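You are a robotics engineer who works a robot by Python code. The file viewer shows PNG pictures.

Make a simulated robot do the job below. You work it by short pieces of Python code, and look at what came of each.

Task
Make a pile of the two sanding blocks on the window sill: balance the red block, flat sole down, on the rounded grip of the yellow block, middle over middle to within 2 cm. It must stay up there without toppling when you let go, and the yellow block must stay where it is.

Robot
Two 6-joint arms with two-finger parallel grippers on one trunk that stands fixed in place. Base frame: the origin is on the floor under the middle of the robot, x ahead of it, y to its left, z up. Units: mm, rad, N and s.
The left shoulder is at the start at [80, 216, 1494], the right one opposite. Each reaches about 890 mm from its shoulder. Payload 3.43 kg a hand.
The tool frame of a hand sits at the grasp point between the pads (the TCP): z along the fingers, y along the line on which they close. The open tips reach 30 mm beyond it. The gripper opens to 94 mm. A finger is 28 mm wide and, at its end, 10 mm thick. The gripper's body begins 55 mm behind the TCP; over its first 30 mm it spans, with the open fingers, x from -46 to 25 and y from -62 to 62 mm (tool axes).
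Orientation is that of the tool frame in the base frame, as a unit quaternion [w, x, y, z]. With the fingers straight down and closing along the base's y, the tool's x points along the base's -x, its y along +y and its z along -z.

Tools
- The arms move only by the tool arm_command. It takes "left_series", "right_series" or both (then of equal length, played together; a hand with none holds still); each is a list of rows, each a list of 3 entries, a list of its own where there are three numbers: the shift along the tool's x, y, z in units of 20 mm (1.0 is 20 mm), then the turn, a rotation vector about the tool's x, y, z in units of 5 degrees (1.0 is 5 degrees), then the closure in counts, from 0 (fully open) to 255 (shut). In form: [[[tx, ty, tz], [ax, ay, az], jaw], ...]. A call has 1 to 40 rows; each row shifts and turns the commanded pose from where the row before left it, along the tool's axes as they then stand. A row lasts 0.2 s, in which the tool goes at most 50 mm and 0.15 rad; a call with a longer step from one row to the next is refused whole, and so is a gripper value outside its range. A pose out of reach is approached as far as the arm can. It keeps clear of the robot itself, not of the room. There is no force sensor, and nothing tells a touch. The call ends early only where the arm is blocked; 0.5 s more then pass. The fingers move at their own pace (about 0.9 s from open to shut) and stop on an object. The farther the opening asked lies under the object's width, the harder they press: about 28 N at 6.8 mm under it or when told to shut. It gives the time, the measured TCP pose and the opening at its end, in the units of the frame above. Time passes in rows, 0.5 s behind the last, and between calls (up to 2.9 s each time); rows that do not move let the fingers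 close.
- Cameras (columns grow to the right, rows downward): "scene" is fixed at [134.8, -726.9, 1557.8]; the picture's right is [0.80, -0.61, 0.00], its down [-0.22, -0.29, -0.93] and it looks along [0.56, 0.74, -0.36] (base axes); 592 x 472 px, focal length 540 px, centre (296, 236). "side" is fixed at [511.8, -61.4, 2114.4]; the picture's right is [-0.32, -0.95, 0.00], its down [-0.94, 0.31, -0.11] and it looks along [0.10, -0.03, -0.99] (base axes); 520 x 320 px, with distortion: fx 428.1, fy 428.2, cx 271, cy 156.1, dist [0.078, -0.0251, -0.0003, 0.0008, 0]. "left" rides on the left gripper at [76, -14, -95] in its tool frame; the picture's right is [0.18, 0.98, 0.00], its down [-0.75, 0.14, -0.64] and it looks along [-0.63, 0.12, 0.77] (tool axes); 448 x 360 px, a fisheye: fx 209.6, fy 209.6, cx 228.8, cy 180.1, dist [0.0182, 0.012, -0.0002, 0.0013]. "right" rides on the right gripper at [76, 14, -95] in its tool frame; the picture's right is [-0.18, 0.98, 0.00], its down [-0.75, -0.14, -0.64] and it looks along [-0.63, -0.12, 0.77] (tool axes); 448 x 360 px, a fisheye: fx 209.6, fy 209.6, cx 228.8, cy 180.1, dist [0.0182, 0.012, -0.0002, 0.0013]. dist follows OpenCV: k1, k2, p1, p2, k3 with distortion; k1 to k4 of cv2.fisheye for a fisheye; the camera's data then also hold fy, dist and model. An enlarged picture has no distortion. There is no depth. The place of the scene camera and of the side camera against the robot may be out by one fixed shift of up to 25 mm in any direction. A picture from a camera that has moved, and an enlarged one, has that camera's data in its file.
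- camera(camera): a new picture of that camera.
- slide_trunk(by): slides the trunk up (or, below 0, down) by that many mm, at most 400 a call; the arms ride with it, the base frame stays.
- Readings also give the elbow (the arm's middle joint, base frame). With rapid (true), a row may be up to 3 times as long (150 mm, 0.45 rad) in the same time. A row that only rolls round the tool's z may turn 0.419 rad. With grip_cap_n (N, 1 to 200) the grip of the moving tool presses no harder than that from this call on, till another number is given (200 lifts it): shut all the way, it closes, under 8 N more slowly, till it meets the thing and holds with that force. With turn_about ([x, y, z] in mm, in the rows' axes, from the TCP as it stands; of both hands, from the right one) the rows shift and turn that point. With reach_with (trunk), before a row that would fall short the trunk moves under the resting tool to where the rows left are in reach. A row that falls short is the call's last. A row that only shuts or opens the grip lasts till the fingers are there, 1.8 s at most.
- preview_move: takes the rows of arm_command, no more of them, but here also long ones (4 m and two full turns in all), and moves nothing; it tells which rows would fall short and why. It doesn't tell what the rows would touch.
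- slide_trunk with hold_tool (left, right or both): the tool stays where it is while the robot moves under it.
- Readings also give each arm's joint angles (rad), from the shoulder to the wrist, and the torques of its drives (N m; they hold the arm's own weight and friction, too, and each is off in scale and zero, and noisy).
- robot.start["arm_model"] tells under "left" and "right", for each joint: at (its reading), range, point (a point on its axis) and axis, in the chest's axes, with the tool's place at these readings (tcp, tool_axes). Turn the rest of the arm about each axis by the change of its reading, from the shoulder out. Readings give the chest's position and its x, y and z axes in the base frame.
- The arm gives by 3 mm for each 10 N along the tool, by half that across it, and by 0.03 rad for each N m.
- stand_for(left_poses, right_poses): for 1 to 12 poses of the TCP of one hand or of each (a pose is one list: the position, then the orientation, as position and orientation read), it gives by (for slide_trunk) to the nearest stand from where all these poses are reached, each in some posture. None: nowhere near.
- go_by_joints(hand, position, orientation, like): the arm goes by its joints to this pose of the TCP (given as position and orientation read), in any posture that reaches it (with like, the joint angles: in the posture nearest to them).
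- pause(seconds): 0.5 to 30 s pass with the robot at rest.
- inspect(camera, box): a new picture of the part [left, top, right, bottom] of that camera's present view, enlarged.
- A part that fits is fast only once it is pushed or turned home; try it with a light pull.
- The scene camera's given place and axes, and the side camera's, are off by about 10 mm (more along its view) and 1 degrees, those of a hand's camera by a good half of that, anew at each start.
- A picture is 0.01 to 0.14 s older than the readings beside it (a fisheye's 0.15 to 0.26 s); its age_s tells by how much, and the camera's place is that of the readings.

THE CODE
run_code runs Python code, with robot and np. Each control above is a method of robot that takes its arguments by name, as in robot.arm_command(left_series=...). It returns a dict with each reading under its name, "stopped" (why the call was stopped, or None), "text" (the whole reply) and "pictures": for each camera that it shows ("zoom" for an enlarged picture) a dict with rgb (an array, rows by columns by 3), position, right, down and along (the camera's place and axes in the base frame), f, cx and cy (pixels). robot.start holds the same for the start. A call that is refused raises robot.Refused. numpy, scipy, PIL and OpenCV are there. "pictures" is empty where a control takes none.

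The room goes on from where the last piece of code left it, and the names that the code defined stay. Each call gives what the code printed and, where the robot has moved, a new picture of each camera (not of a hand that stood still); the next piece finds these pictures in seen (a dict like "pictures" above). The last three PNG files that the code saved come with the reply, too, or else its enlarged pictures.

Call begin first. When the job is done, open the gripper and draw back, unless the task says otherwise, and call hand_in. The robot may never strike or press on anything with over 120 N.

Request:
begin()

```text
The code runs in /workdir/runs/start0.
clock: 0.0
left_position: [451.1, 215.1, 1029.0]
left_orientation: [0.0, 0.0, 1.0, -0.001]
left_opening: 94.3
left_joint angles: [0.0, 0.086, 0.0, 1.916, 0.002, -2.0, 0.002]
left_joint torques: [-0.92, 11.13, 0.45, 7.0, 0.05, -0.03, 0.05]
left_elbow: [147.1, 214.1, 1135.9]
right_position: [452.1, -216.3, 1029.7]
right_orientation: [0.0, 0.001, 1.0, -0.001]
right_opening: 94.1
right_joint angles: [0.0, 0.086, 0.0, 1.916, 0.0, -2.002, 0.0]
right_joint torques: [0.09, 6.84, 1.01, 5.31, -0.08, -0.12, -0.02]
right_elbow: [148.1, -216.2, 1138.8]
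trunk travel left (down, up): [-825.0, 15.0]
chest position: [-0.3, 0.4, 1493.5]
chest axes: [[1.0, 0.0, -0.0002], [0.0, 1.0, 0.0], [0.0002, 0.0, 1.0]]
at 0 s; pictures: scene, right, left, side
```

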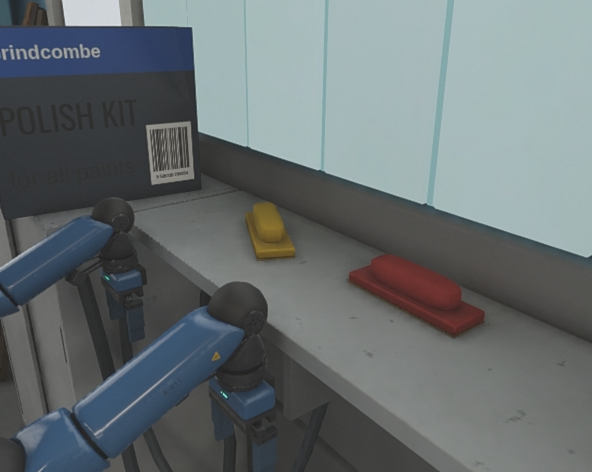

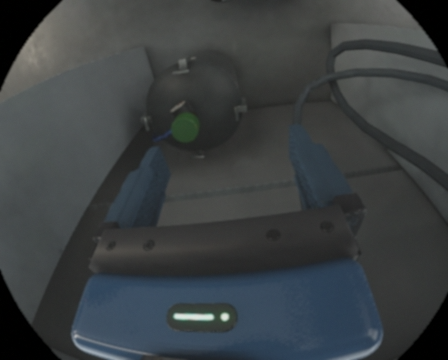

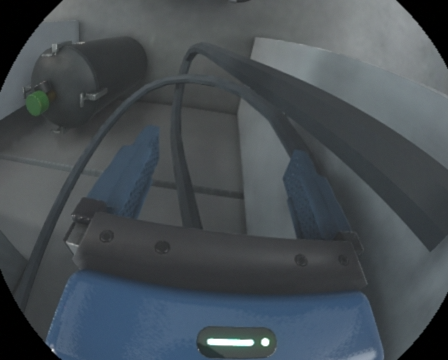

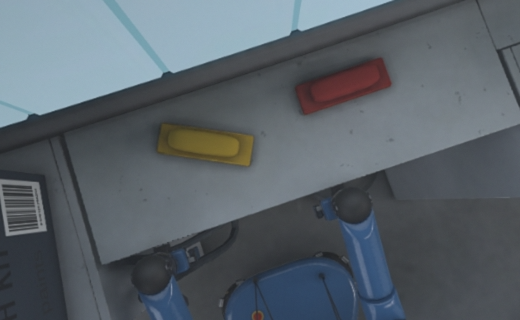

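```python
import pprint
s=robot.start
for k,v in s.items():
    if k not in('pictures','text'): pprint.pprint((k,v))
for c,p in s['pictures'].items():
    print(c,{k:v for k,v in p.items() if k!='rgb'})
from PIL import Image
Z={}
for n,c,b in [('sy','scene',[220,185,320,275]),('sr','scene',[335,230,495,350]),('dy','side',[145,105,265,185]),('dr','side',[285,45,405,125])]:
    r=robot.inspect(camera=c,box=b)
    p=r['pictures']['zoom']; Z[n]=p
    print(n,p['rgb'].shape,{k:v for k,v in p.items() if k!='rgb'})
    Image.fromarray(p['rgb']).save(n+'.png')
```

```text
('stopped', None)
('clock', 0.0)
('left_position', [451.1, 215.1, 1029.0])
('left_orientation', [0.0, 0.0, 1.0, -0.001])
('left_opening', 94.3)
('left_joint angles', [0.0, 0.086, 0.0, 1.916, 0.002, -2.0, 0.002])
('left_joint torques', [-0.92, 11.13, 0.45, 7.0, 0.05, -0.03, 0.05])
('left_elbow', [147.1, 214.1, 1135.9])
('right_position', [452.1, -216.3, 1029.7])
('right_orientation', [0.0, 0.001, 1.0, -0.001])
('right_opening', 94.1)
('right_joint angles', [0.0, 0.086, 0.0, 1.916, 0.0, -2.002, 0.0])
('right_joint torques', [0.09, 6.84, 1.01, 5.31, -0.08, -0.12, -0.02])
('right_elbow', [148.1, -216.2, 1138.8])
('trunk travel left (down, up)', [-825.0, 15.0])
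('chest position', [-0.3, 0.4, 1493.5])
('chest axes', [[1.0, 0.0, -0.0002], [0.0, 1.0, 0.0], [0.0002, 0.0, 1.0]])
('arm_model',
 {'left': {'at': [0.00052, 0.08482, 0.0, 1.91655, 0.00105, -2.00067, 0.00122],
           'axis': [[-0.0002, 0.0, 1.0],
                    [0.0004, -1.0, 0.0],
                    [0.0, 0.0, 0.0],
                    [0.0004, -1.0, 0.0],
                    [-0.9086, -0.0004, -0.4176],
                    [0.0, -1.0, 0.001],
                    [-0.0008, 0.001, 1.0]],
           'point': [[79.7, 215.6, 102.1],
                     [79.7, 215.6, 0.2],
                     [88.9, 215.6, -108.1],
                     [147.4, 215.7, -357.8],
                     [255.1, 215.7, -349.0],
                     [451.4, 215.8, -258.8],
                     [451.4, 215.7, -328.8]],
           'range': [[-1.8675, 1.8675],
                     [-1.15192, 2.16421],
                     [0.0, 0.0],
                     [0.03491, 2.56563],
                     [-2.86234, 2.86234],
                     [-2.00713, 2.00713],
                     [-3.00197, 3.00197]],
           'slides': [False, False, False, False, False, False, False],
           'tcp': [451.5, 215.6, -463.8],
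           'tool_axes': [[-1.0, -0.0012, -0.0008],
                         [-0.0012, 1.0, -0.001],
                         [0.0008, -0.001, -1.0]]},
  'right': {'at': [0.0, 0.0857, 0.0, 1.91585, -0.00017, -2.00154, -0.00035],
            'axis': [[0.0002, 0.0, -1.0],
                     [0.0, -1.0, 0.0],
                     [0.0, 0.0, 0.0],
                     [0.0, -1.0, 0.0],
                     [0.9085, 0.0, 0.4178],
                     [-0.0001, -1.0, 0.0002],
                     [0.0002, -0.0002, -1.0]],
            'point': [[79.7, -215.6, 102.1],
                      [79.7, -215.6, 0.2],
                      [89.0, -215.6, -108.1],
                      [147.7, -215.6, -357.7],
                      [255.5, -215.6, -348.9],
                      [451.7, -215.6, -258.6],
                      [451.7, -215.6, -328.6]],
            'range': [[-1.8675, 1.8675],
                      [-1.15192, 2.16421],
                      [0.0, 0.0],
                      [0.03491, 2.56563],
                      [-2.86234, 2.86234],
                      [-2.00713, 2.00713],
                      [-3.00197, 3.00197]],
            'slides': [False, False, False, False, False, False, False],
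            'tcp': [451.7, -215.7, -463.6],
            'tool_axes': [[-1.0, -0.0003, -0.0002],
                          [-0.0003, 1.0, -0.0002],
                          [0.0002, -0.0002, -1.0]]}})
scene {'position': array([ 134.8, -726.9, 1557.8]), 'right': array([ 0.7956, -0.6059,  0.    ]), 'down': array([-0.2192, -0.2879, -0.9322]), 'along': array([ 0.5648,  0.7417, -0.3618]), 'f': 540.3, 'cx': 296.0, 'cy': 236.0, 'age_s': 0.028}
right {'position': array([ 375.6, -201.6, 1123.8]), 'right': array([0.1847, 0.9828, 0.0012]), 'down': array([ 0.7528, -0.1423,  0.6426]), 'along': array([ 0.6317, -0.1178, -0.7662]), 'f': 209.6, 'cx': 228.8, 'cy': 180.1, 'fy': 209.6, 'dist': array([ 0.0182,  0.012 , -0.0002,  0.0013]), 'model': 'fisheye', 'age_s': 0.176}
left {'position': array([ 374.7,  201.4, 1124.4]), 'right': array([-1.863e-01,  9.825e-01, -7.000e-04]), 'down': array([0.7532, 0.1433, 0.6419]), 'along': array([ 0.6308,  0.119 , -0.7667]), 'f': 209.6, 'cx': 228.8, 'cy': 180.1, 'fy': 209.6, 'dist': array([ 0.0182,  0.012 , -0.0002,  0.0013]), 'model': 'fisheye', 'age_s': 0.163}
side {'position': array([ 511.8,  -61.4, 2114.4]), 'right': array([-0.3166, -0.9486,  0.    ]), 'down': array([-0.9429,  0.3147, -0.1089]), 'along': array([ 0.1033, -0.0345, -0.9941]), 'f': 428.1, 'cx': 271.0, 'cy': 156.1, 'fy': 428.2, 'dist': array([ 0.078 , -0.0251, -0.0003,  0.0008,  0.    ]), 'model': 'radial', 'age_s': 0.019}
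sy (472, 592, 3) {'position': array([ 134.8, -726.9, 1557.8]), 'right': array([ 0.7956, -0.6059,  0.    ]), 'down': array([-0.2192, -0.2879, -0.9322]), 'along': array([ 0.5648,  0.7417, -0.3618]), 'f': 2833.7, 'cx': 432.4, 'cy': 267.5, 'age_s': 0.028}
sr (472, 592, 3) {'position': array([ 134.8, -726.9, 1557.8]), 'right': array([ 0.7956, -0.6059,  0.    ]), 'down': array([-0.2192, -0.2879, -0.9322]), 'along': array([ 0.5648,  0.7417, -0.3618]), 'f': 1999.2, 'cx': -144.3, 'cy': 36.2, 'age_s': 0.028}
dy (321, 520, 3) {'position': array([ 511.8,  -61.4, 2114.4]), 'right': array([-0.3166, -0.9486,  0.    ]), 'down': array([-0.9429,  0.3147, -0.1089]), 'along': array([ 0.1033, -0.0345, -0.9941]), 'f': 1720.9, 'cx': 523.7, 'cy': 204.9, 'age_s': 0.019}
dr (321, 520, 3) {'position': array([ 511.8,  -61.4, 2114.4]), 'right': array([-0.3166, -0.9486,  0.    ]), 'down': array([-0.9429,  0.3147, -0.1089]), 'along': array([ 0.1033, -0.0345, -0.9941]), 'f': 1724.4, 'cx': -35.8, 'cy': 445.0, 'age_s': 0.019}
at 0 s; pictures: sr.png, dy.png, dr.png
```

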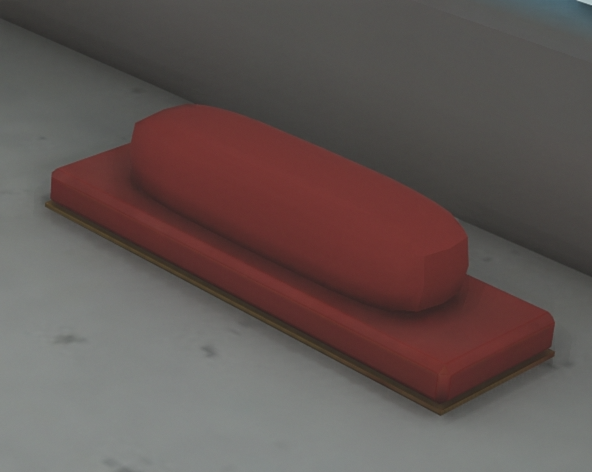

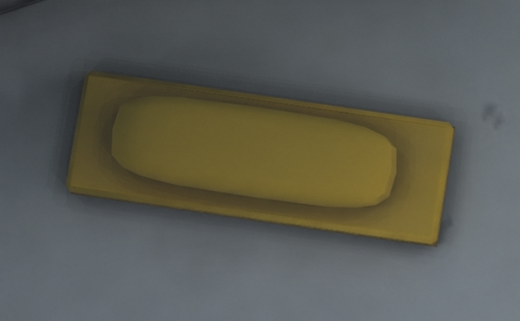

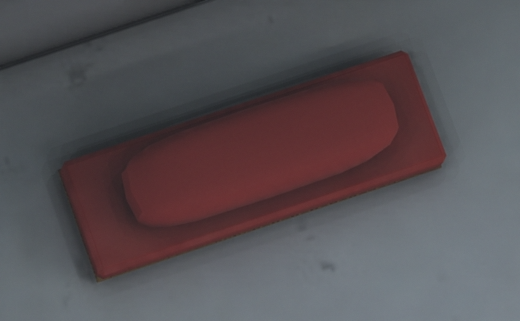

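View /workdir/runs/start0/sy.png

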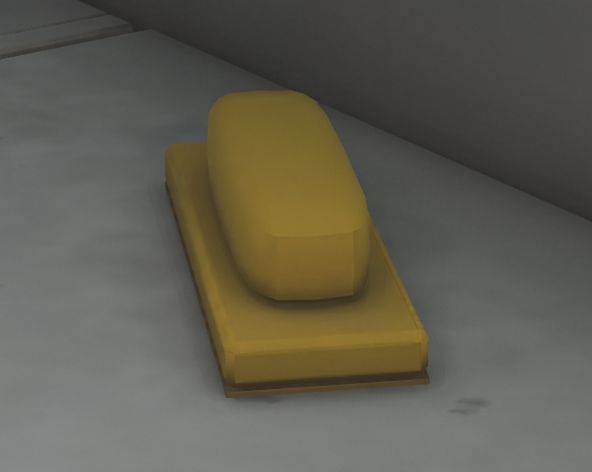

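```python
import cv2
from scipy.spatial.transform import Rotation as Rot
np.set_printoptions(precision=3,suppress=True)
def ray(p,u,v):
    if p.get('model')=='fisheye':
        K=np.array([[p['f'],0,p['cx']],[0,p['fy'],p['cy']],[0,0,1.]])
        x,y=cv2.fisheye.undistortPoints(np.array([[[u,v]]],float),K,np.array(p['dist'],float))[0,0]
    elif p.get('model')=='radial':
        K=np.array([[p['f'],0,p['cx']],[0,p['fy'],p['cy']],[0,0,1.]])
        x,y=cv2.undistortPoints(np.array([[[u,v]]],float),K,np.array(p['dist'],float))[0,0]
    else:
        x,y=(u-p['cx'])/p['f'],(v-p['cy'])/p['f']
    d=x*np.array(p['right'])+y*np.array(p['down'])+np.array(p['along'])
    return np.array(p['position'],float),d/np.linalg.norm(d)
def tri(*rs):
    A=np.zeros((3,3));b=np.zeros(3)
    for o,d in rs:
        M=np.eye(3)-np.outer(d,d);A+=M;b+=M@o
    X=np.linalg.solve(A,b)
    return X,[round(float(np.linalg.norm(np.cross(X-o,d))),1) for o,d in rs]
def onz(p,u,v,z):
    o,d=ray(p,u,v);return o+d*(z-o[2])/d[2]
def proj(p,X):
    X=np.atleast_2d(np.array(X,float))-p['position']
    C=np.stack([X@p['right'],X@p['down'],X@p['along']],1)
    K=np.array([[p['f'],0,p['cx']],[0,p.get('fy',p['f']),p['cy']],[0,0,1.]])
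    if p.get('model')=='fisheye':
        return cv2.fisheye.projectPoints(C[None],np.zeros(3),np.zeros(3),K,np.array(p['dist'],float))[0][0]
    if p.get('model')=='radial':
        return cv2.projectPoints(C,np.zeros(3),np.zeros(3),K,np.array(p['dist'],float))[0][:,0]
    return C[:,:2]/C[:,2:]*p['f']+[p['cx'],p['cy']]
for a,ua,b,ub in [('sr',(53,172),'dr',(102,276)),('sr',(440,370),'dr',(446,160)),('sr',(553,317),'dr',(404,52)),
   ('sy',(167,147),'dy',(68,188)),('sy',(228,345),'dy',(436,243)),('sy',(425,335),'dy',(454,124))]:
    print(a,tri(ray(Z[a],*ua),ray(Z[b],*ub)))
```

```text
sr (array([ 661.078, -185.491, 1208.779]), [9.4, 9.4])
sr (array([ 662.689, -380.037, 1207.233]), [10.5, 10.5])
sr (array([ 727.045, -379.735, 1205.958]), [9.9, 9.9])
sy (array([ 680.615,  137.97 , 1212.583]), [10.9, 10.9])
sy (array([ 591.996,  -37.195, 1212.342]), [10.5, 10.5])
sy (array([ 649.126,  -65.326, 1211.221]), [10.9, 10.9])
at 0 s; pictures: none, as the robot has not moved
```

```python
P=s['pictures']
for uv in [(103,263),(300,199),(520,125),(65,133),(250,72),(470,0),(165,75),(296,33),(45,178)]:
    print(uv,onz(P['side'],*uv,1190))
for uv in [(135,228),(300,347),(475,471),(240,190),(592,343),(200,190)]:
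    print(uv,onz(P['scene'],*uv,1190))
print(tri(ray(P['scene'],323,171),ray(P['side'],167,74)))
print(tri(ray(P['scene'],430,206),ray(P['side'],296,33)))
print(proj(P['scene'],[[451.7,-215.6,1234.9],[451.4,215.8,1234.7],[452,-216,1030]]))
print(proj(P['side'],[[451.7,-215.6,1234.9],[451.4,215.8,1234.7],[452,-216,1030]]))
Image.fromarray(P['scene']['rgb']).resize((1184,944),Image.LANCZOS).save('a.png')
Image.fromarray(P['side']['rgb']).resize((1040,640),Image.LANCZOS).save('b.png')
```

```text
(103, 263) [ 506.127  309.885 1190.   ]
(300, 199) [ 500.324 -123.192 1190.   ]
(520, 125) [ 502.724 -619.448 1190.   ]
(65, 133) [ 795.541  311.211 1190.   ]
(250, 72) [ 800.095 -108.621 1190.   ]
(470, 0) [ 797.466 -619.54  1190.   ]
(165, 75) [ 852.171   71.184 1190.   ]
(296, 33) [ 851.795 -233.535 1190.   ]
(45, 178) [ 715.3    376.241 1190.   ]
(135, 228) [ 484.604  252.333 1190.   ]
(300, 347) [ 484.217 -276.172 1190.   ]
(475, 471) [ 486.199 -527.603 1190.   ]
(240, 190) [ 787.229  352.678 1190.   ]
(592, 343) [ 779.147 -489.46  1190.   ]
(200, 190) [ 710.525  411.092 1190.   ]
(array([ 807.142,   56.175, 1295.828]), [7.9, 7.9])
(array([ 807.442, -208.532, 1293.453]), [7.9, 7.9])
[[249.84  303.505]
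 [122.603 214.49 ]
 [254.748 434.648]]
[[352.368 207.248]
 [148.143 277.081]
 [337.023 206.266]]
at 0 s; pictures: a.png, b.png
```

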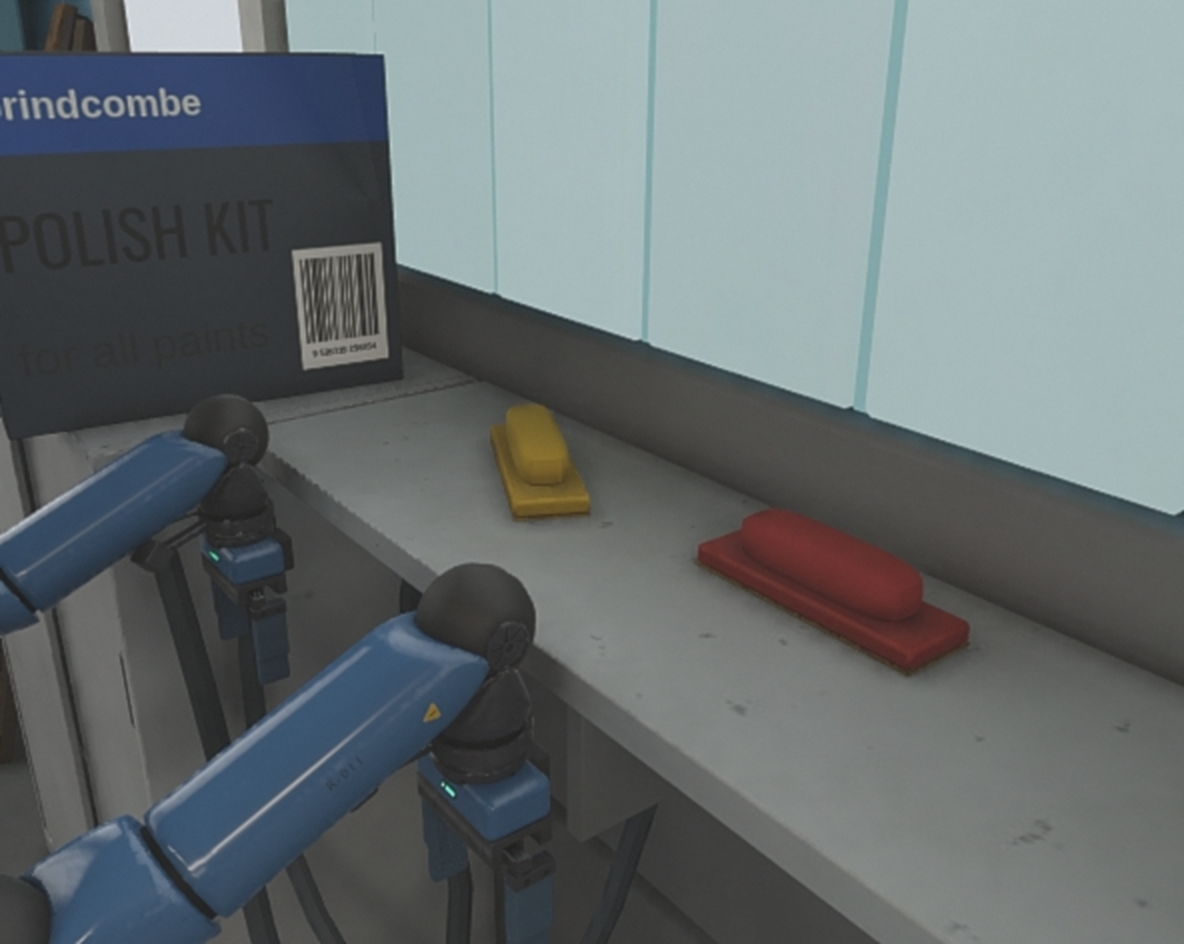

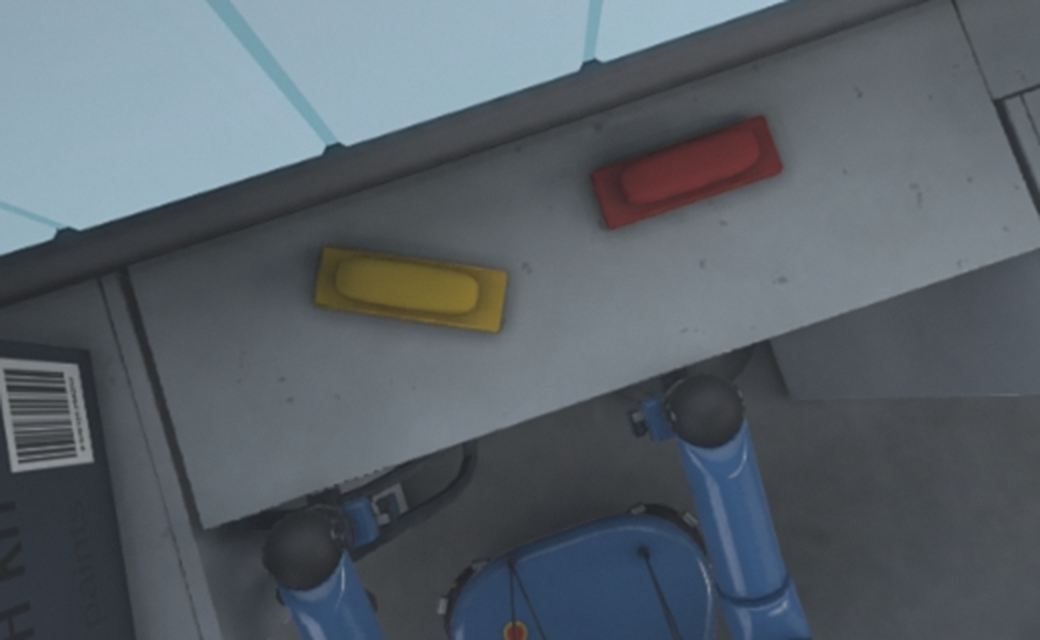

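```python
from scipy.optimize import least_squares
AM=s['arm_model']
def fk(hand,q,chest=np.array([0,0,1493.5]),pts=False):
    m=AM[hand];R=np.eye(3);t=np.zeros(3);PP=[]
    for i in range(7):
        a=np.array(m['axis'][i],float);p=np.array(m['point'][i],float)
        PP.append(R@p+t+chest)
        if np.linalg.norm(a)<.5: continue
        Ri=Rot.from_rotvec(a/np.linalg.norm(a)*(q[i]-m['at'][i])).as_matrix()
        t=t+R@(p-Ri@p);R=R@Ri
    X=R@np.array(m['tcp'])+t+chest
    Rt=R@np.array(m['tool_axes']).T
    return (X,Rt,PP) if pts else (X,Rt)
def ik(hand,X,Rt,q0=None,chest=np.array([0,0,1493.5])):
    q0=np.array(AM[hand]['at'] if q0 is None else q0,float)
    def f(q):
        x,r=fk(hand,q,chest)
        return np.r_[(x-X)/200,Rot.from_matrix(r@Rt.T).as_rotvec(),q[2]]
    r=least_squares(f,q0)
    rg=np.array(AM[hand]['range']);idx=[0,1,3,4,5,6]
    mar=np.minimum(r.x-rg[:,0],rg[:,1]-r.x)[idx].min()
    return r.x,round(float(mar),3),round(float(np.linalg.norm(r.fun)),4)
R0=np.diag([-1.,1,-1])
def Rx(a):return Rot.from_euler('x',a,degrees=True).as_matrix()
def Ry(a):return Rot.from_euler('y',a,degrees=True).as_matrix()
def Rz(a):return Rot.from_euler('z',a,degrees=True).as_matrix()
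def q2R(q):return Rot.from_quat([q[1],q[2],q[3],q[0]]).as_matrix()
def R2q(R):
    q=Rot.from_matrix(R).as_quat();return [float(q[3]),float(q[0]),float(q[1]),float(q[2])]
for X,t in [([452,-216,1030],0),([420,-216,1030],5),([410,-216,1060],20),([410,-216,1100],30),([410,-216,1150],45),([420,-216,1200],55),([430,-216,1250],65),([470,-216,1300],65),([550,-216,1330],50),([600,-216,1330],40)]:
    q,m,e=ik('right',np.array(X),Ry(-t)@R0);print(X,t,q,m,e,fk('right',q,pts=True)[2][3])
print('grasp')
for lean in [0,10,20,30,40]:
  for ch in [1493.5,1508]:
    c=np.array([0,0,ch])
    Rg=Rx(lean)@Rz(90)@R0
    print(lean,ch,[ (ik('right',np.array(X),Rz(yaw)@Rg,chest=c)[1:]) for X,yaw in [([695,-283,1230],0),([695,-283,1260],0),([637,36,1285],-27),([637,36,1315],-27)]])
print(tri(ray(P['side'],394,198),ray(P['right'],145,47)))
```

```text
[452, -216, 1030] 0 [ 0.001  0.087 -0.     1.915  0.    -2.002 -0.001] 0.005 0.0 [ 148.052 -215.663 1135.867]
[420, -216, 1030] 5 [ 0.001 -0.047  0.     2.065  0.    -1.932 -0.001] 0.076 0.0 [  99.907 -215.621 1129.958]
[410, -216, 1060] 20 [ 0.001 -0.2    0.     2.276  0.001 -1.727 -0.001] 0.28 0.0 [  44.171 -215.553 1131.134]
[410, -216, 1100] 30 [ 0.001 -0.262 -0.     2.414  0.001 -1.629 -0.001] 0.152 0.0 [  21.816 -215.513 1134.025]
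[410, -216, 1150] 45 [ 0.002 -0.367 -0.     2.552  0.001 -1.4   -0.001] 0.014 0.0 [ -15.768 -215.424 1142.129]
[420, -216, 1200] 55 [ 0.002 -0.365 -0.     2.633  0.002 -1.308 -0.002] -0.068 0.0 [ -15.061 -215.412 1141.938]
[430, -216, 1250] 65 [ 0.002 -0.345 -0.     2.694  0.002 -1.214 -0.002] -0.128 0.0 [  -7.957 -215.418 1140.101]
[470, -216, 1300] 65 [ 0.002 -0.063 -0.     2.683  0.002 -1.486 -0.001] -0.117 0.0 [  93.988 -215.624 1129.678]
[550, -216, 1330] 50 [ 0.001  0.397 -0.     2.411  0.001 -1.935 -0.   ] 0.072 0.0 [ 254.044 -215.79  1173.824]
[600, -216, 1330] 40 [ 0.001  0.577  0.     2.157  0.001 -2.036 -0.   ] -0.029 0.0 [ 308.416 -215.801 1210.142]
grasp
0 1493.5 [(-0.046, 0.0), (-0.102, 0.0), (-0.172, 0.0), (-0.219, 0.0)]
0 1508 [(-0.017, 0.0), (-0.076, 0.0), (-0.147, 0.0), (-0.197, 0.0)]
10 1493.5 [(-0.043, 0.0), (-0.099, 0.0), (-0.12, 0.0), (-0.169, 0.0)]
10 1508 [(-0.015, 0.0), (-0.073, 0.0), (-0.094, 0.0), (-0.146, 0.0)]
20 1493.5 [(-0.026, 0.0), (-0.08, 0.0), (-0.039, 0.0), (-0.091, 0.0)]
20 1508 [(0.002, 0.0), (-0.055, 0.0), (-0.013, 0.0), (-0.067, 0.0)]
30 1493.5 [(0.001, 0.0), (-0.051, 0.0), (0.067, 0.0), (0.013, 0.0)]
30 1508 [(0.029, 0.0), (-0.026, 0.0), (0.094, 0.0), (0.039, 0.0)]
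40 1493.5 [(0.035, 0.0), (-0.015, 0.0), (0.196, 0.0), (0.141, 0.0)]
40 1508 [(0.062, 0.0), (0.009, 0.0), (0.224, 0.0), (0.168, 0.0)]
(array([ 339.765, -656.31 ,  -60.367]), [2.0, 2.0])
at 0 s; pictures: none, as the robot has not moved
```

```python
from scipy.spatial.transform import Slerp
import itertools
last=dict(s)
def pose(hand='right',r=None):
    r=r or last
    return np.array(r[hand+'_position'],float),q2R(r[hand+'_orientation'])
def interp(p0,R0_,wps,step=20,ang=4):
    out=[]
    for X,R in wps:
        X=np.array(X,float)
        a=np.degrees(Rot.from_matrix(R0_.T@R).magnitude())
        n=max(1,int(np.ceil(max(np.linalg.norm(X-p0)/step,a/ang)-1e-9)))
        sl=Slerp([0,1],Rot.from_matrix([R0_,R]))
        for i in range(1,n+1): out.append((p0+(X-p0)*i/n,sl(i/n).as_matrix()))
        p0,R0_=X,R
    return out
def torows(p0,R_,path,jaw):
    rows=[]
    for X,R in path:
        rows.append([(R_.T@(X-p0)/20).tolist(),(np.degrees(Rot.from_matrix(R_.T@R).as_rotvec())/5).tolist(),jaw])
        p0,R_=X,R
    return rows
def gpts(hand):
    G=[(x,y,z) for x in(-14,14) for y in(-60,-47,47,60) for z in(30,0,-30)]
    G+=[(x,y,z) for x in(-46,25) for y in(-65,0,65) for z in(-55,-85,-120)]
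    cy=14 if hand=='right' else -14
    G+=[(76+x,cy+y,-95+z) for x in(-22,25) for y in(-25,25) for z in(-30,15)]
    return np.array(G,float)
def boxd(Q,lo,hi):
    return np.linalg.norm(np.maximum(np.maximum(np.array(lo)-Q,Q-np.array(hi)),0),axis=1).min()
def check(hand,path,verbose=True):
    q=np.array(last[hand+'_joint angles']);ch=np.array(last['chest position'])
    for X,R in path:
        q,m,e=ik(hand,X,R,q,ch);PP=fk(hand,q,ch,True)[2]
        Q=gpts(hand)@R.T+X
        arm=np.linspace(PP[3],PP[5],8)
        d=[boxd(Q,(485,-700,1150),(900,400,1195)),boxd(Q,(785,-900,1100),(1000,900,2200)),boxd(Q,(330,-1000,0),(900,-615,1200)),boxd(arm,(485,-700,1150),(900,400,1195))-50]
        if verbose: print(X.round(0),q.round(2),m,'sill/win/cab/arm',np.round(d),'elb',PP[3].round(0))
Rr=lambda yaw,t:Rz(yaw)@Ry(-t)@R0
wp=[([415,-220,1045],Rr(0,12)),([400,-400,1090],Rr(-20,28)),([400,-430,1200],Rr(-30,52)),([420,-440,1280],Rr(-30,66)),([560,-430,1330],Rr(-20,52))]
p0,Rc=pose()
path=interp(p0,Rc,wp,step=28,ang=5)
check('right',path)
rows=torows(p0,Rc,path,0);print(len(rows))
print(robot.preview_move(right_series=rows)['text'])
```

```text
[ 440. -218. 1035.] [ 0.01  0.02  0.    2.01 -0.   -1.96 -0.  ] 0.049 sill/win/cab/arm [  8. 303. 332.  24.] elb [ 124. -215. 1132.]
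[ 427. -219. 1040.] [ 0.01 -0.05  0.    2.09  0.   -1.91 -0.01] 0.099 sill/win/cab/arm [ 29. 320. 331.  49.] elb [ 100. -215. 1130.]
[ 415. -220. 1045.] [ 0.02 -0.12 -0.    2.17  0.   -1.85 -0.01] 0.158 sill/win/cab/arm [ 44. 336. 330.  73.] elb [  75. -215. 1129.]
[ 413. -246. 1051.] [ 0.09 -0.13 -0.    2.21  0.01 -1.82 -0.04] 0.183 sill/win/cab/arm [ 46. 338. 303.  84.] elb [  68. -214. 1130.]
[ 411. -271. 1058.] [ 0.18 -0.15  0.    2.23  0.01 -1.8  -0.07] 0.209 sill/win/cab/arm [ 48. 339. 277.  95.] elb [  63. -212. 1130.]
[ 409. -297. 1064.] [ 0.26 -0.16  0.    2.26  0.02 -1.77 -0.1 ] 0.236 sill/win/cab/arm [ 46. 341. 251. 105.] elb [  60. -210. 1130.]
[ 406. -323. 1071.] [ 0.34 -0.16  0.    2.27  0.04 -1.74 -0.13] 0.263 sill/win/cab/arm [ 45. 343. 225. 115.] elb [  60. -208. 1130.]
[ 404. -349. 1077.] [ 0.42 -0.16 -0.    2.28  0.06 -1.72 -0.16] 0.287 sill/win/cab/arm [ 45. 345. 199. 124.] elb [  62. -207. 1130.]
[ 402. -374. 1084.] [ 0.51 -0.15 -0.    2.28  0.08 -1.69 -0.18] 0.285 sill/win/cab/arm [ 47. 343. 174. 133.] elb [  65. -207. 1130.]
[ 400. -400. 1090.] [ 0.58 -0.13 -0.    2.28  0.11 -1.67 -0.2 ] 0.289 sill/win/cab/arm [ 49. 341. 149. 141.] elb [  70. -209. 1130.]
[ 400. -405. 1108.] [ 0.59 -0.14  0.    2.33  0.11 -1.63 -0.18] 0.238 sill/win/cab/arm [ 52. 337. 144. 155.] elb [  67. -207. 1130.]
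[ 400. -410. 1127.] [ 0.61 -0.15 -0.    2.37  0.11 -1.6  -0.16] 0.191 sill/win/cab/arm [ 53. 335. 138. 168.] elb [  64. -204. 1130.]
[ 400. -415. 1145.] [ 0.62 -0.16  0.    2.42  0.11 -1.56 -0.14] 0.148 sill/win/cab/arm [ 38. 333. 133. 180.] elb [  61. -202. 1130.]
[ 400. -420. 1163.] [ 0.62 -0.17 -0.    2.46  0.1  -1.52 -0.13] 0.109 sill/win/cab/arm [ 30. 330. 127. 191.] elb [  59. -201. 1130.]
[ 400. -425. 1182.] [ 0.63 -0.18 -0.    2.49  0.1  -1.48 -0.1 ] 0.073 sill/win/cab/arm [ 29. 329. 122. 201.] elb [  58. -199. 1130.]
[ 400. -430. 1200.] [ 0.64 -0.18  0.    2.52  0.09 -1.44 -0.08] 0.042 sill/win/cab/arm [ 27. 327. 117. 210.] elb [  57. -199. 1130.]
[ 407. -433. 1227.] [ 0.64 -0.15  0.    2.55  0.1  -1.42 -0.08] 0.011 sill/win/cab/arm [ 33. 320. 115. 219.] elb [  64. -204. 1130.]
[ 413. -437. 1253.] [ 0.64 -0.13 -0.    2.58  0.1  -1.39 -0.07] -0.014 sill/win/cab/arm [ 40. 313. 120. 226.] elb [  73. -210. 1129.]
[ 420. -440. 1280.] [ 0.63 -0.09  0.    2.6   0.1  -1.36 -0.07] -0.034 sill/win/cab/arm [ 62. 306. 125. 233.] elb [  82. -217. 1129.]
[ 443. -438. 1288.] [ 0.59  0.01 -0.    2.56  0.09 -1.46 -0.05] 0.005 sill/win/cab/arm [ 67. 284. 130. 222.] elb [ 114. -238. 1132.]
[ 467. -437. 1297.] [ 0.55  0.11 -0.    2.51  0.08 -1.55 -0.05] 0.054 sill/win/cab/arm [ 75. 262. 135. 208.] elb [ 145. -256. 1138.]
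[ 490. -435. 1305.] [ 0.52  0.21  0.    2.45  0.07 -1.63 -0.04] 0.112 sill/win/cab/arm [ 82. 240. 141. 193.] elb [ 175. -270. 1146.]
[ 513. -433. 1313.] [ 0.5   0.3   0.    2.39  0.07 -1.69 -0.04] 0.179 sill/win/cab/arm [ 90. 218. 147. 176.] elb [ 203. -282. 1158.]
[ 537. -432. 1322.] [ 0.47  0.38 -0.    2.31  0.08 -1.75 -0.04] 0.253 sill/win/cab/arm [ 98. 196. 153. 161.] elb [ 230. -292. 1171.]
[ 560. -430. 1330.] [ 0.45  0.46 -0.    2.23  0.08 -1.79 -0.05] 0.219 sill/win/cab/arm [105. 174. 159. 146.] elb [ 255. -300. 1186.]
25
right hand would fall short: row 18, 19 (row 18: joint 3 at its end (1 is at the shoulder); short by 19.0 mm and 0.052 rad; another posture of the arm reaches the last pose; with reach_with the robot looks for a place from which the rows are in reach)
at 0 s; pictures: scene, side
```

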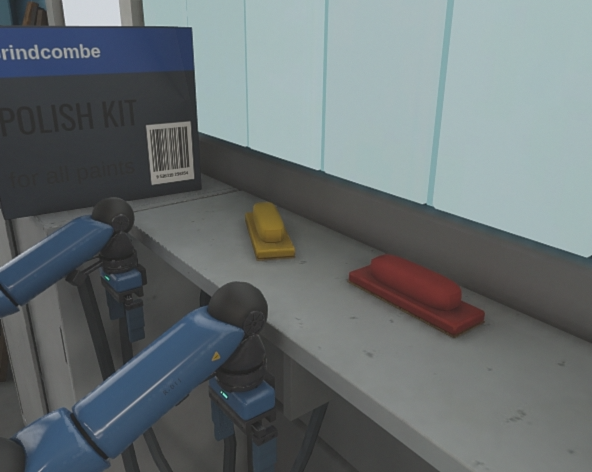

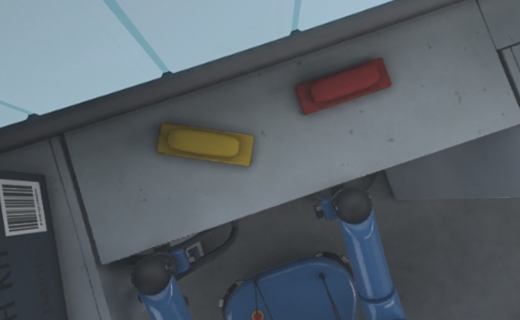

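```python
def show(r,hand='right'):
    print('t',r['clock'],'stopped',r['stopped'],'pos',r[hand+'_position'],'ori',r[hand+'_orientation'],'open',r[hand+'_opening'],'\n q',r[hand+'_joint angles'],'tau',r[hand+'_joint torques'],'chest',r['chest position'])
CMD={'right':pose('right'),'left':pose('left')}
JAW={'right':0,'left':0}
def move(wps,hand='right',step=20,ang=4,jaw=None,frm=None,pre=True,**kw):
    global last
    if jaw is not None: JAW[hand]=jaw
    p0,Rc=frm or CMD[hand]
    path=interp(p0,Rc,wps,step,ang)
    rows=torows(p0,Rc,path,JAW[hand])
    assert len(rows)<=40,len(rows)
    if pre:
        t=robot.preview_move(**{hand+'_series':rows})['text']
        if 'fall short' in t and 'would fall short:' in t: print('PREVIEW',t);raise RuntimeError('short')
    r=robot.arm_command(**{hand+'_series':rows},**kw);last=r
    CMD[hand]=path[-1]
    show(r,hand)
    X,R=pose(hand)
    print(' err',X-path[-1][0],np.degrees(Rot.from_matrix(R@path[-1][1].T).as_rotvec()))
    return r
r=move([([415,-220,1045],Rr(0,12)),([400,-400,1090],Rr(-20,24))],step=20)
print(r['text'])
wp=[([400,-440,1200],Rr(-30,44)),([420,-450,1275],Rr(-30,55)),([560,-430,1330],Rr(-20,48))]
check('right',interp(*CMD['right'],wp,step=30,ang=5))
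```

```text
t 3.5 stopped None pos [400.2, -401.1, 1088.7] ori [0.205, 0.171, 0.963, -0.034] open 94.1 
 q [0.578, -0.089, 0.0, 2.255, 0.098, -1.756, -0.19] tau [-0.3, 4.48, 1.28, 5.86, -0.07, 0.25, -0.01] chest [-0.4, 0.4, 1493.5]
 err [ 0.2 -1.1 -1.3] [ 0.253 -0.08  -0.082]
clock: 3.5
left_position: [451.3, 215.1, 1028.7]
left_orientation: [0.0, 0.0, 1.0, -0.001]
left_opening: 94.3
left_joint angles: [0.0, 0.086, 0.0, 1.915, 0.002, -2.0, 0.002]
left_joint torques: [-1.09, 11.11, 0.29, 6.76, 0.04, -0.01, 0.08]
left_elbow: [147.1, 214.1, 1135.9]
right_position: [400.2, -401.1, 1088.7]
right_orientation: [0.205, 0.171, 0.963, -0.034]
right_opening: 94.1
right_joint angles: [0.578, -0.089, 0.0, 2.255, 0.098, -1.756, -0.19]
right_joint torques: [-0.3, 4.48, 1.28, 5.86, -0.07, 0.25, -0.01]
right_elbow: [82.9, -221.2, 1127.6]
right joints allow a turn about the tool's z of: [3.142, -2.793]
trunk travel left (down, up): [-825.0, 15.0]
chest position: [-0.4, 0.4, 1493.5]
chest axes: [[1.0, 0.0, -0.0002], [0.0, 1.0, 0.0], [0.0002, 0.0, 1.0]]
[ 400. -408. 1112.] [ 0.59 -0.09 -0.    2.31  0.09 -1.74 -0.17] 0.253 sill/win/cab/arm [ 47. 338. 141. 150.] elb [  83. -218. 1129.]
[ 400. -416. 1134.] [ 0.61 -0.09  0.    2.36  0.1  -1.73 -0.15] 0.201 sill/win/cab/arm [ 49. 335. 133. 166.] elb [  84. -218. 1129.]
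[ 400. -424. 1156.] [ 0.63 -0.08  0.    2.41  0.1  -1.71 -0.13] 0.153 sill/win/cab/arm [ 34. 333. 124. 181.] elb [  86. -220. 1129.]
[ 400. -432. 1178.] [ 0.65 -0.07  0.    2.46  0.1  -1.69 -0.11] 0.11 sill/win/cab/arm [ 30. 330. 116. 195.] elb [  88. -222. 1130.]
[ 400. -440. 1200.] [ 0.66 -0.06  0.    2.49  0.1  -1.67 -0.09] 0.072 sill/win/cab/arm [ 28. 328. 108. 208.] elb [  92. -225. 1130.]
[ 407. -443. 1225.] [ 0.66 -0.02  0.    2.52  0.1  -1.67 -0.08] 0.042 sill/win/cab/arm [ 29. 321. 105. 219.] elb [ 102. -233. 1131.]
[ 413. -447. 1250.] [ 0.66  0.02  0.    2.55  0.11 -1.67 -0.07] 0.017 sill/win/cab/arm [ 38. 314. 109. 226.] elb [ 113. -242. 1132.]
[ 420. -450. 1275.] [ 0.66  0.06 -0.    2.57  0.11 -1.67 -0.07] -0.003 sill/win/cab/arm [ 55. 307. 115. 232.] elb [ 126. -251. 1134.]
[ 443. -447. 1284.] [ 0.61  0.14  0.    2.52  0.09 -1.73 -0.06] 0.043 sill/win/cab/arm [ 60. 285. 121. 216.] elb [ 151. -265. 1140.]
[ 467. -443. 1293.] [ 0.57  0.22  0.    2.47  0.08 -1.77 -0.05] 0.096 sill/win/cab/arm [ 69. 263. 128. 200.] elb [ 176. -277. 1148.]
[ 490. -440. 1302.] [ 0.53  0.29  0.    2.41  0.08 -1.81 -0.04] 0.154 sill/win/cab/arm [ 78. 240. 136. 184.] elb [ 201. -287. 1158.]
[ 513. -437. 1312.] [ 0.5   0.37 -0.    2.35  0.07 -1.84 -0.04] 0.17 sill/win/cab/arm [ 87. 219. 143. 169.] elb [ 224. -294. 1169.]
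[ 537. -433. 1321.] [ 0.47  0.44 -0.    2.28  0.07 -1.86 -0.04] 0.149 sill/win/cab/arm [ 96. 197. 151. 154.] elb [ 246. -300. 1181.]
[ 560. -430. 1330.] [ 0.45  0.5   0.    2.2   0.08 -1.87 -0.04] 0.135 sill/win/cab/arm [105. 175. 159. 142.] elb [ 267. -305. 1194.]
at 3 s; pictures: scene, right, side
```

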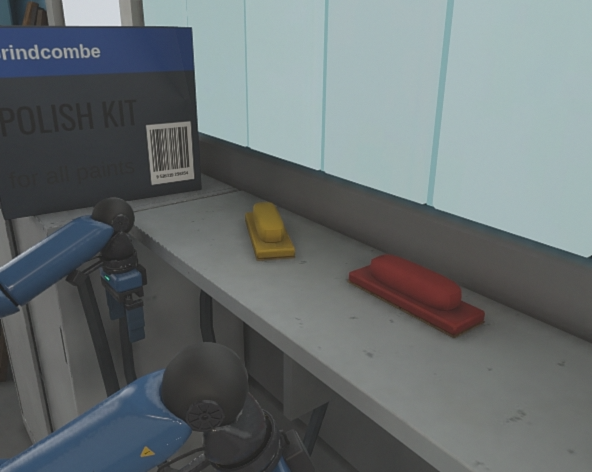

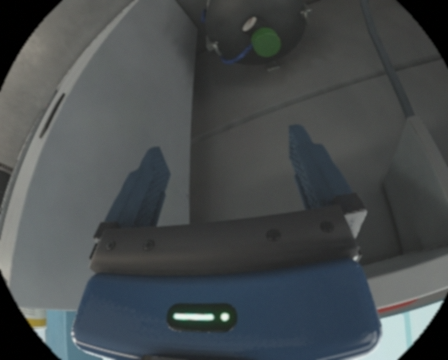

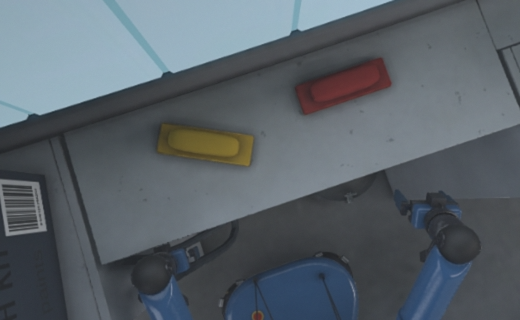

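```python
r=move([([395,-450,1200],Rr(-30,42)),([425,-465,1275],Rr(-30,51)),([560,-430,1335],Rr(-20,48))],step=20)
```

```text
t 8.0 stopped None pos [560.4, -430.8, 1334.2] ori [0.399, 0.157, 0.901, -0.069] open 94.1 
 q [0.45, 0.518, 0.0, 2.204, 0.082, -1.89, -0.045] tau [0.81, 11.25, 0.92, 3.89, 0.0, 0.58, -0.04] chest [-0.2, 0.2, 1493.5]
 err [ 0.4 -0.8 -0.8] [0.132 0.205 0.255]
at 8 s; pictures: scene, right, side
```

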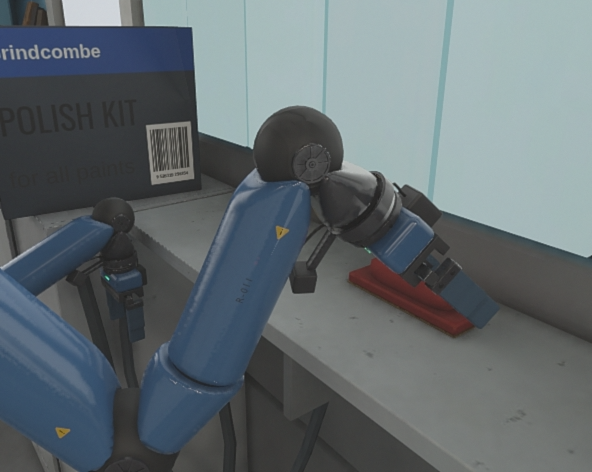

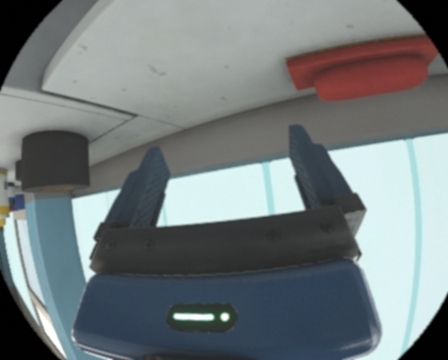

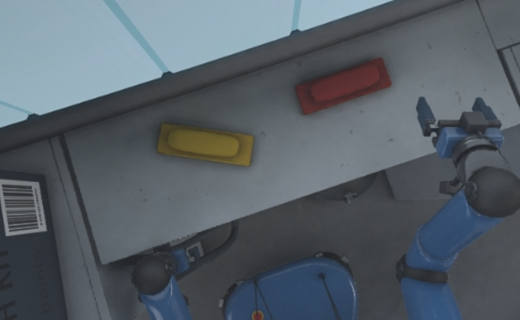

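```python
VIEWS=[seen['right']]; VP=[pose()]
r=robot.inspect(camera='scene',box=[280,150,510,340]);Image.fromarray(r['pictures']['zoom']['rgb']).save('a.png')
r=robot.inspect(camera='side',box=[390,80,520,220]);Image.fromarray(r['pictures']['zoom']['rgb']).save('b.png')
def Rg(yaw=0,lean=35,tilt=0): return Rz(yaw)@Ry(-tilt)@Rx(lean)@Rz(-90)@R0
wp=[([600,-380,1345],Rz(-20)@Ry(-42)@R0@Rz(45)),([650,-290,1325],Rg(0,30,22))]
check('right',interp(*CMD['right'],wp,step=30,ang=8))
```

```text
[ 567. -422. 1337.] [ 0.42  0.54  0.    2.19  0.05 -1.9   0.1 ] 0.103 sill/win/cab/arm [106. 164. 170. 135.] elb [ 278. -303. 1201.]
[ 573. -413. 1338.] [ 0.39  0.55  0.    2.17  0.02 -1.92  0.24] 0.085 sill/win/cab/arm [102. 154. 179. 130.] elb [ 285. -300. 1205.]
[ 580. -405. 1340.] [ 0.36  0.57  0.    2.15 -0.   -1.94  0.38] 0.068 sill/win/cab/arm [ 99. 144. 186. 126.] elb [ 293. -296. 1210.]
[ 587. -397. 1342.] [ 0.34  0.59  0.    2.13 -0.02 -1.96  0.53] 0.052 sill/win/cab/arm [ 96. 135. 193. 122.] elb [ 300. -292. 1214.]
[ 593. -388. 1343.] [ 0.31  0.61  0.    2.11 -0.03 -1.97  0.67] 0.037 sill/win/cab/arm [ 94. 126. 202. 118.] elb [ 307. -289. 1219.]
[ 600. -380. 1345.] [ 0.29  0.63  0.    2.08 -0.04 -1.98  0.81] 0.024 sill/win/cab/arm [ 93. 118. 213. 114.] elb [ 313. -286. 1223.]
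[ 606. -369. 1342.] [ 0.29  0.67 -0.    2.03  0.04 -2.05  0.91] -0.039 sill/win/cab/arm [ 89. 112. 225. 109.] elb [ 324. -290. 1234.]
[ 612. -358. 1340.] [ 0.3   0.71  0.    1.97  0.12 -2.09  1.01] -0.087 sill/win/cab/arm [ 87. 105. 238. 105.] elb [ 332. -294. 1243.]
[ 619. -346. 1338.] [ 0.31  0.74 -0.    1.91  0.22 -2.13  1.12] -0.119 sill/win/cab/arm [ 85.  98. 253. 103.] elb [ 339. -297. 1251.]
[ 625. -335. 1335.] [ 0.31  0.77  0.    1.84  0.32 -2.14  1.23] -0.137 sill/win/cab/arm [ 84.  92. 262. 102.] elb [ 345. -301. 1259.]
[ 631. -324. 1332.] [ 0.32  0.79  0.    1.77  0.43 -2.15  1.33] -0.142 sill/win/cab/arm [ 81.  85. 266. 101.] elb [ 349. -305. 1265.]
[ 638. -312. 1330.] [ 0.33  0.81  0.    1.71  0.53 -2.14  1.43] -0.134 sill/win/cab/arm [ 79.  79. 272. 101.] elb [ 352. -308. 1271.]
[ 644. -301. 1328.] [ 0.33  0.83 -0.    1.64  0.63 -2.12  1.53] -0.116 sill/win/cab/arm [ 78.  73. 278. 100.] elb [ 355. -311. 1275.]
[ 650. -290. 1325.] [ 0.34  0.84  0.    1.57  0.73 -2.1   1.61] -0.09 sill/win/cab/arm [ 77.  67. 284.  99.] elb [ 357. -313. 1279.]
at 8 s; pictures: a.png, b.png
```

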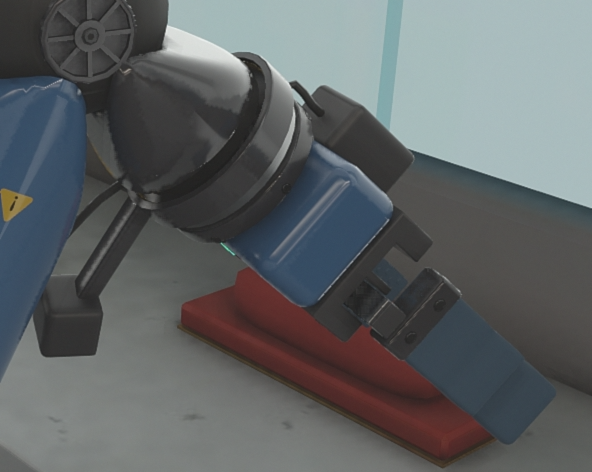

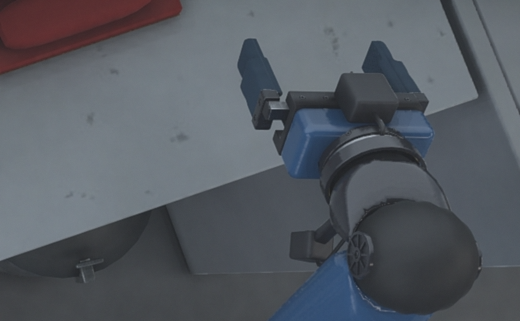

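```python
r=move([([412,215,1045],Rr(0,12))],hand='left',step=12,ang=3)
for X,R in [([650,-330,1320],Rg(0,35,30)),([670,-330,1300],Rg(0,35,20)),([680,-310,1280],Rg(0,35,12)),([690,-300,1260],Rg(0,35,5)),([695,-283,1240],Rg(0,35,0)),([695,-283,1240],Rg(0,40,0)),([620,10,1320],Rg(-27,35,5)),([637,36,1330],Rg(-27,35,0)),([637,36,1295],Rg(-27,35,0))]:
    q,m,e=ik('right',np.array(X),R,[.3,.8,0,1.5,.7,-2,1.6],np.array([0,0,1508.]));print(X,q,m)
```

```text
t 9.4 stopped None pos [429.9, 212.0, 1041.7] ori [0.093, 0.036, 0.995, -0.012] open 93.7 
 q [0.014, -0.087, 0.0, 2.147, 0.033, -1.869, -0.073] tau [3.39, -5.41, 0.12, 7.63, -2.18, -6.05, 2.13] chest [11.3, -1.6, 1493.2]
 err [17.9 -3.  -3.3] [-0.937  1.32  -4.247]
[650, -330, 1320] [ 0.445  0.779  0.     1.54   0.855 -1.974  1.451] 0.033
[670, -330, 1300] [ 0.411  0.872 -0.     1.319  0.781 -2.009  1.461] -0.002
[680, -310, 1280] [ 0.359  0.918  0.     1.176  0.726 -2.023  1.498] -0.016
[690, -300, 1260] [ 0.327  0.982  0.     0.987  0.675 -2.009  1.5  ] -0.002
[695, -283, 1240] [ 0.292  1.019  0.     0.849  0.642 -1.981  1.509] 0.027
[695, -283, 1240] [ 0.313  1.031 -0.     0.79   0.723 -1.963  1.496] 0.044
[620, 10, 1320] [-0.263  0.718 -0.     1.761  0.42  -1.955  2.542] 0.052
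[637, 36, 1330] [-0.283  0.806 -0.     1.613  0.463 -1.933  2.601] 0.074
[637, 36, 1295] [-0.283  0.743  0.     1.604  0.453 -1.87   2.567] 0.138
at 9 s; pictures: scene, right, left, side
```

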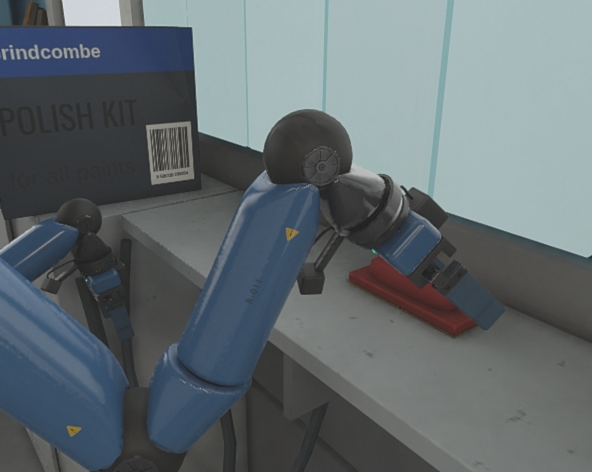

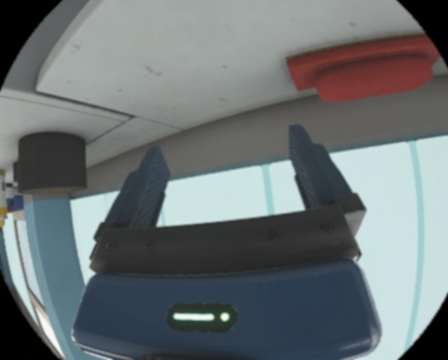

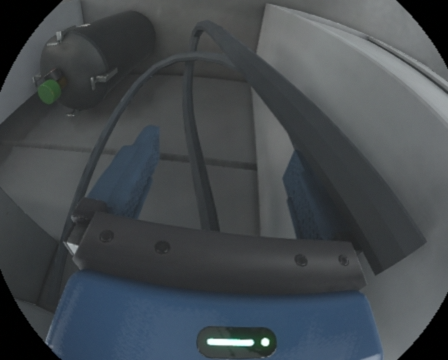

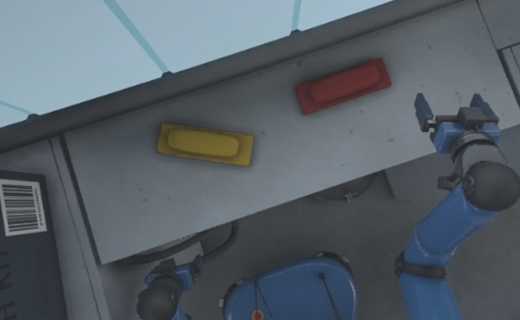

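```python
r=move([([432,213,1037],Rr(0,6))],hand='left',step=8,ang=2,pre=False)
r=robot.inspect(camera='scene',box=[20,190,180,400]);Image.fromarray(r['pictures']['zoom']['rgb']).save('a.png')
```

```text
t 11.0 stopped None pos [432.1, 213.6, 1036.4] ori [0.054, 0.001, 0.999, 0.002] open 94.0 
 q [-0.005, -0.019, 0.0, 2.059, -0.002, -1.932, 0.002] tau [-0.52, 9.08, 0.26, 6.43, -0.13, -0.09, 0.08] chest [-0.4, 0.2, 1494.1]
 err [ 0.1  0.6 -0.6] [ 0.235 -0.188 -0.102]
at 11 s; pictures: scene, right, left, side, a.png
```

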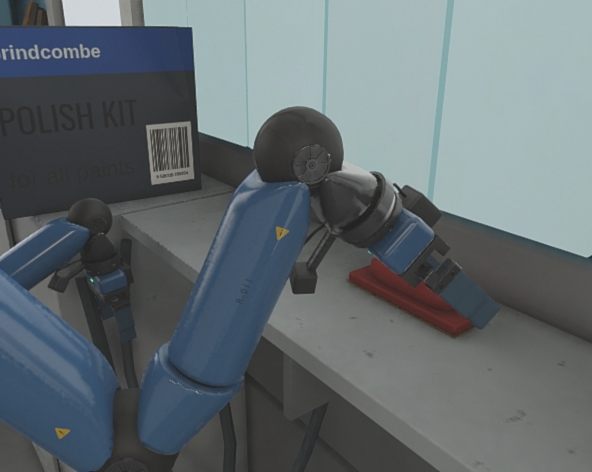

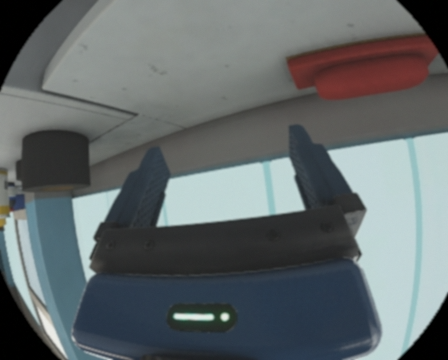

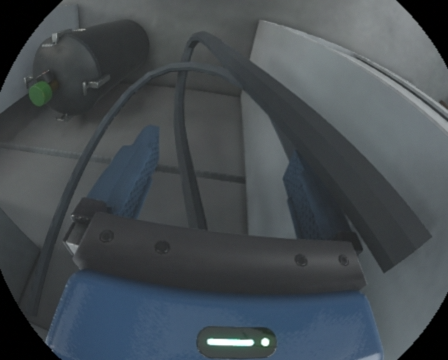

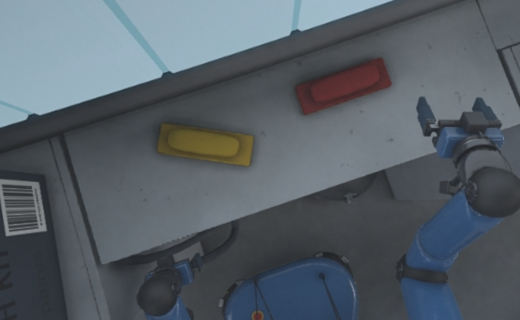

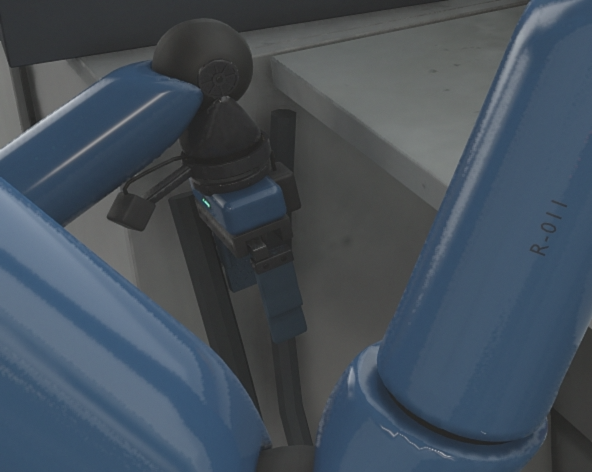

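```python
r=move([([432,183,1037],Rr(0,6))],hand='left',step=8,ang=2)
X,R=pose('left')
if np.linalg.norm(X-CMD['left'][0])<3:
    z0=last['chest position'][2]
    r=robot.slide_trunk(by=14);last=r;show(r,'left');show(r,'right')
    for h in CMD: CMD[h]=(CMD[h][0]+[0,0,14],CMD[h][1])
    print(CMD['right'][0],CMD['left'][0],r['trunk travel left (down, up)'])
```

```text
t 12.9 stopped None pos [432.4, 184.1, 1036.5] ori [0.053, 0.001, 0.999, 0.001] open 94.1 
 q [-0.096, -0.014, 0.0, 2.053, -0.012, -1.932, 0.091] tau [-0.56, 9.53, 0.35, 6.85, 0.03, 0.13, 0.01] chest [-0.7, 0.6, 1494.1]
 err [ 0.4  1.1 -0.5] [ 0.12  -0.074 -0.108]
t 13.8 stopped None pos [433.0, 184.1, 1051.8] ori [0.053, 0.001, 0.999, 0.001] open 94.1 
 q [-0.096, -0.012, 0.0, 2.061, -0.012, -1.943, 0.091] tau [-0.46, 9.75, 0.28, 6.92, 0.07, 0.12, 0.03] chest [-0.1, -0.0, 1505.0]
t 13.8 stopped None pos [561.6, -430.1, 1347.7] ori [0.4, 0.158, 0.9, -0.07] open 94.1 
 q [0.449, 0.524, 0.0, 2.206, 0.08, -1.895, -0.044] tau [0.16, 11.95, 0.59, 3.73, -0.07, 0.47, 0.0] chest [-0.1, -0.0, 1505.0]
[ 560. -430. 1349.] [ 432.  183. 1051.] [-839.0, 1.0]
at 14 s; pictures: scene, right, left, side
```

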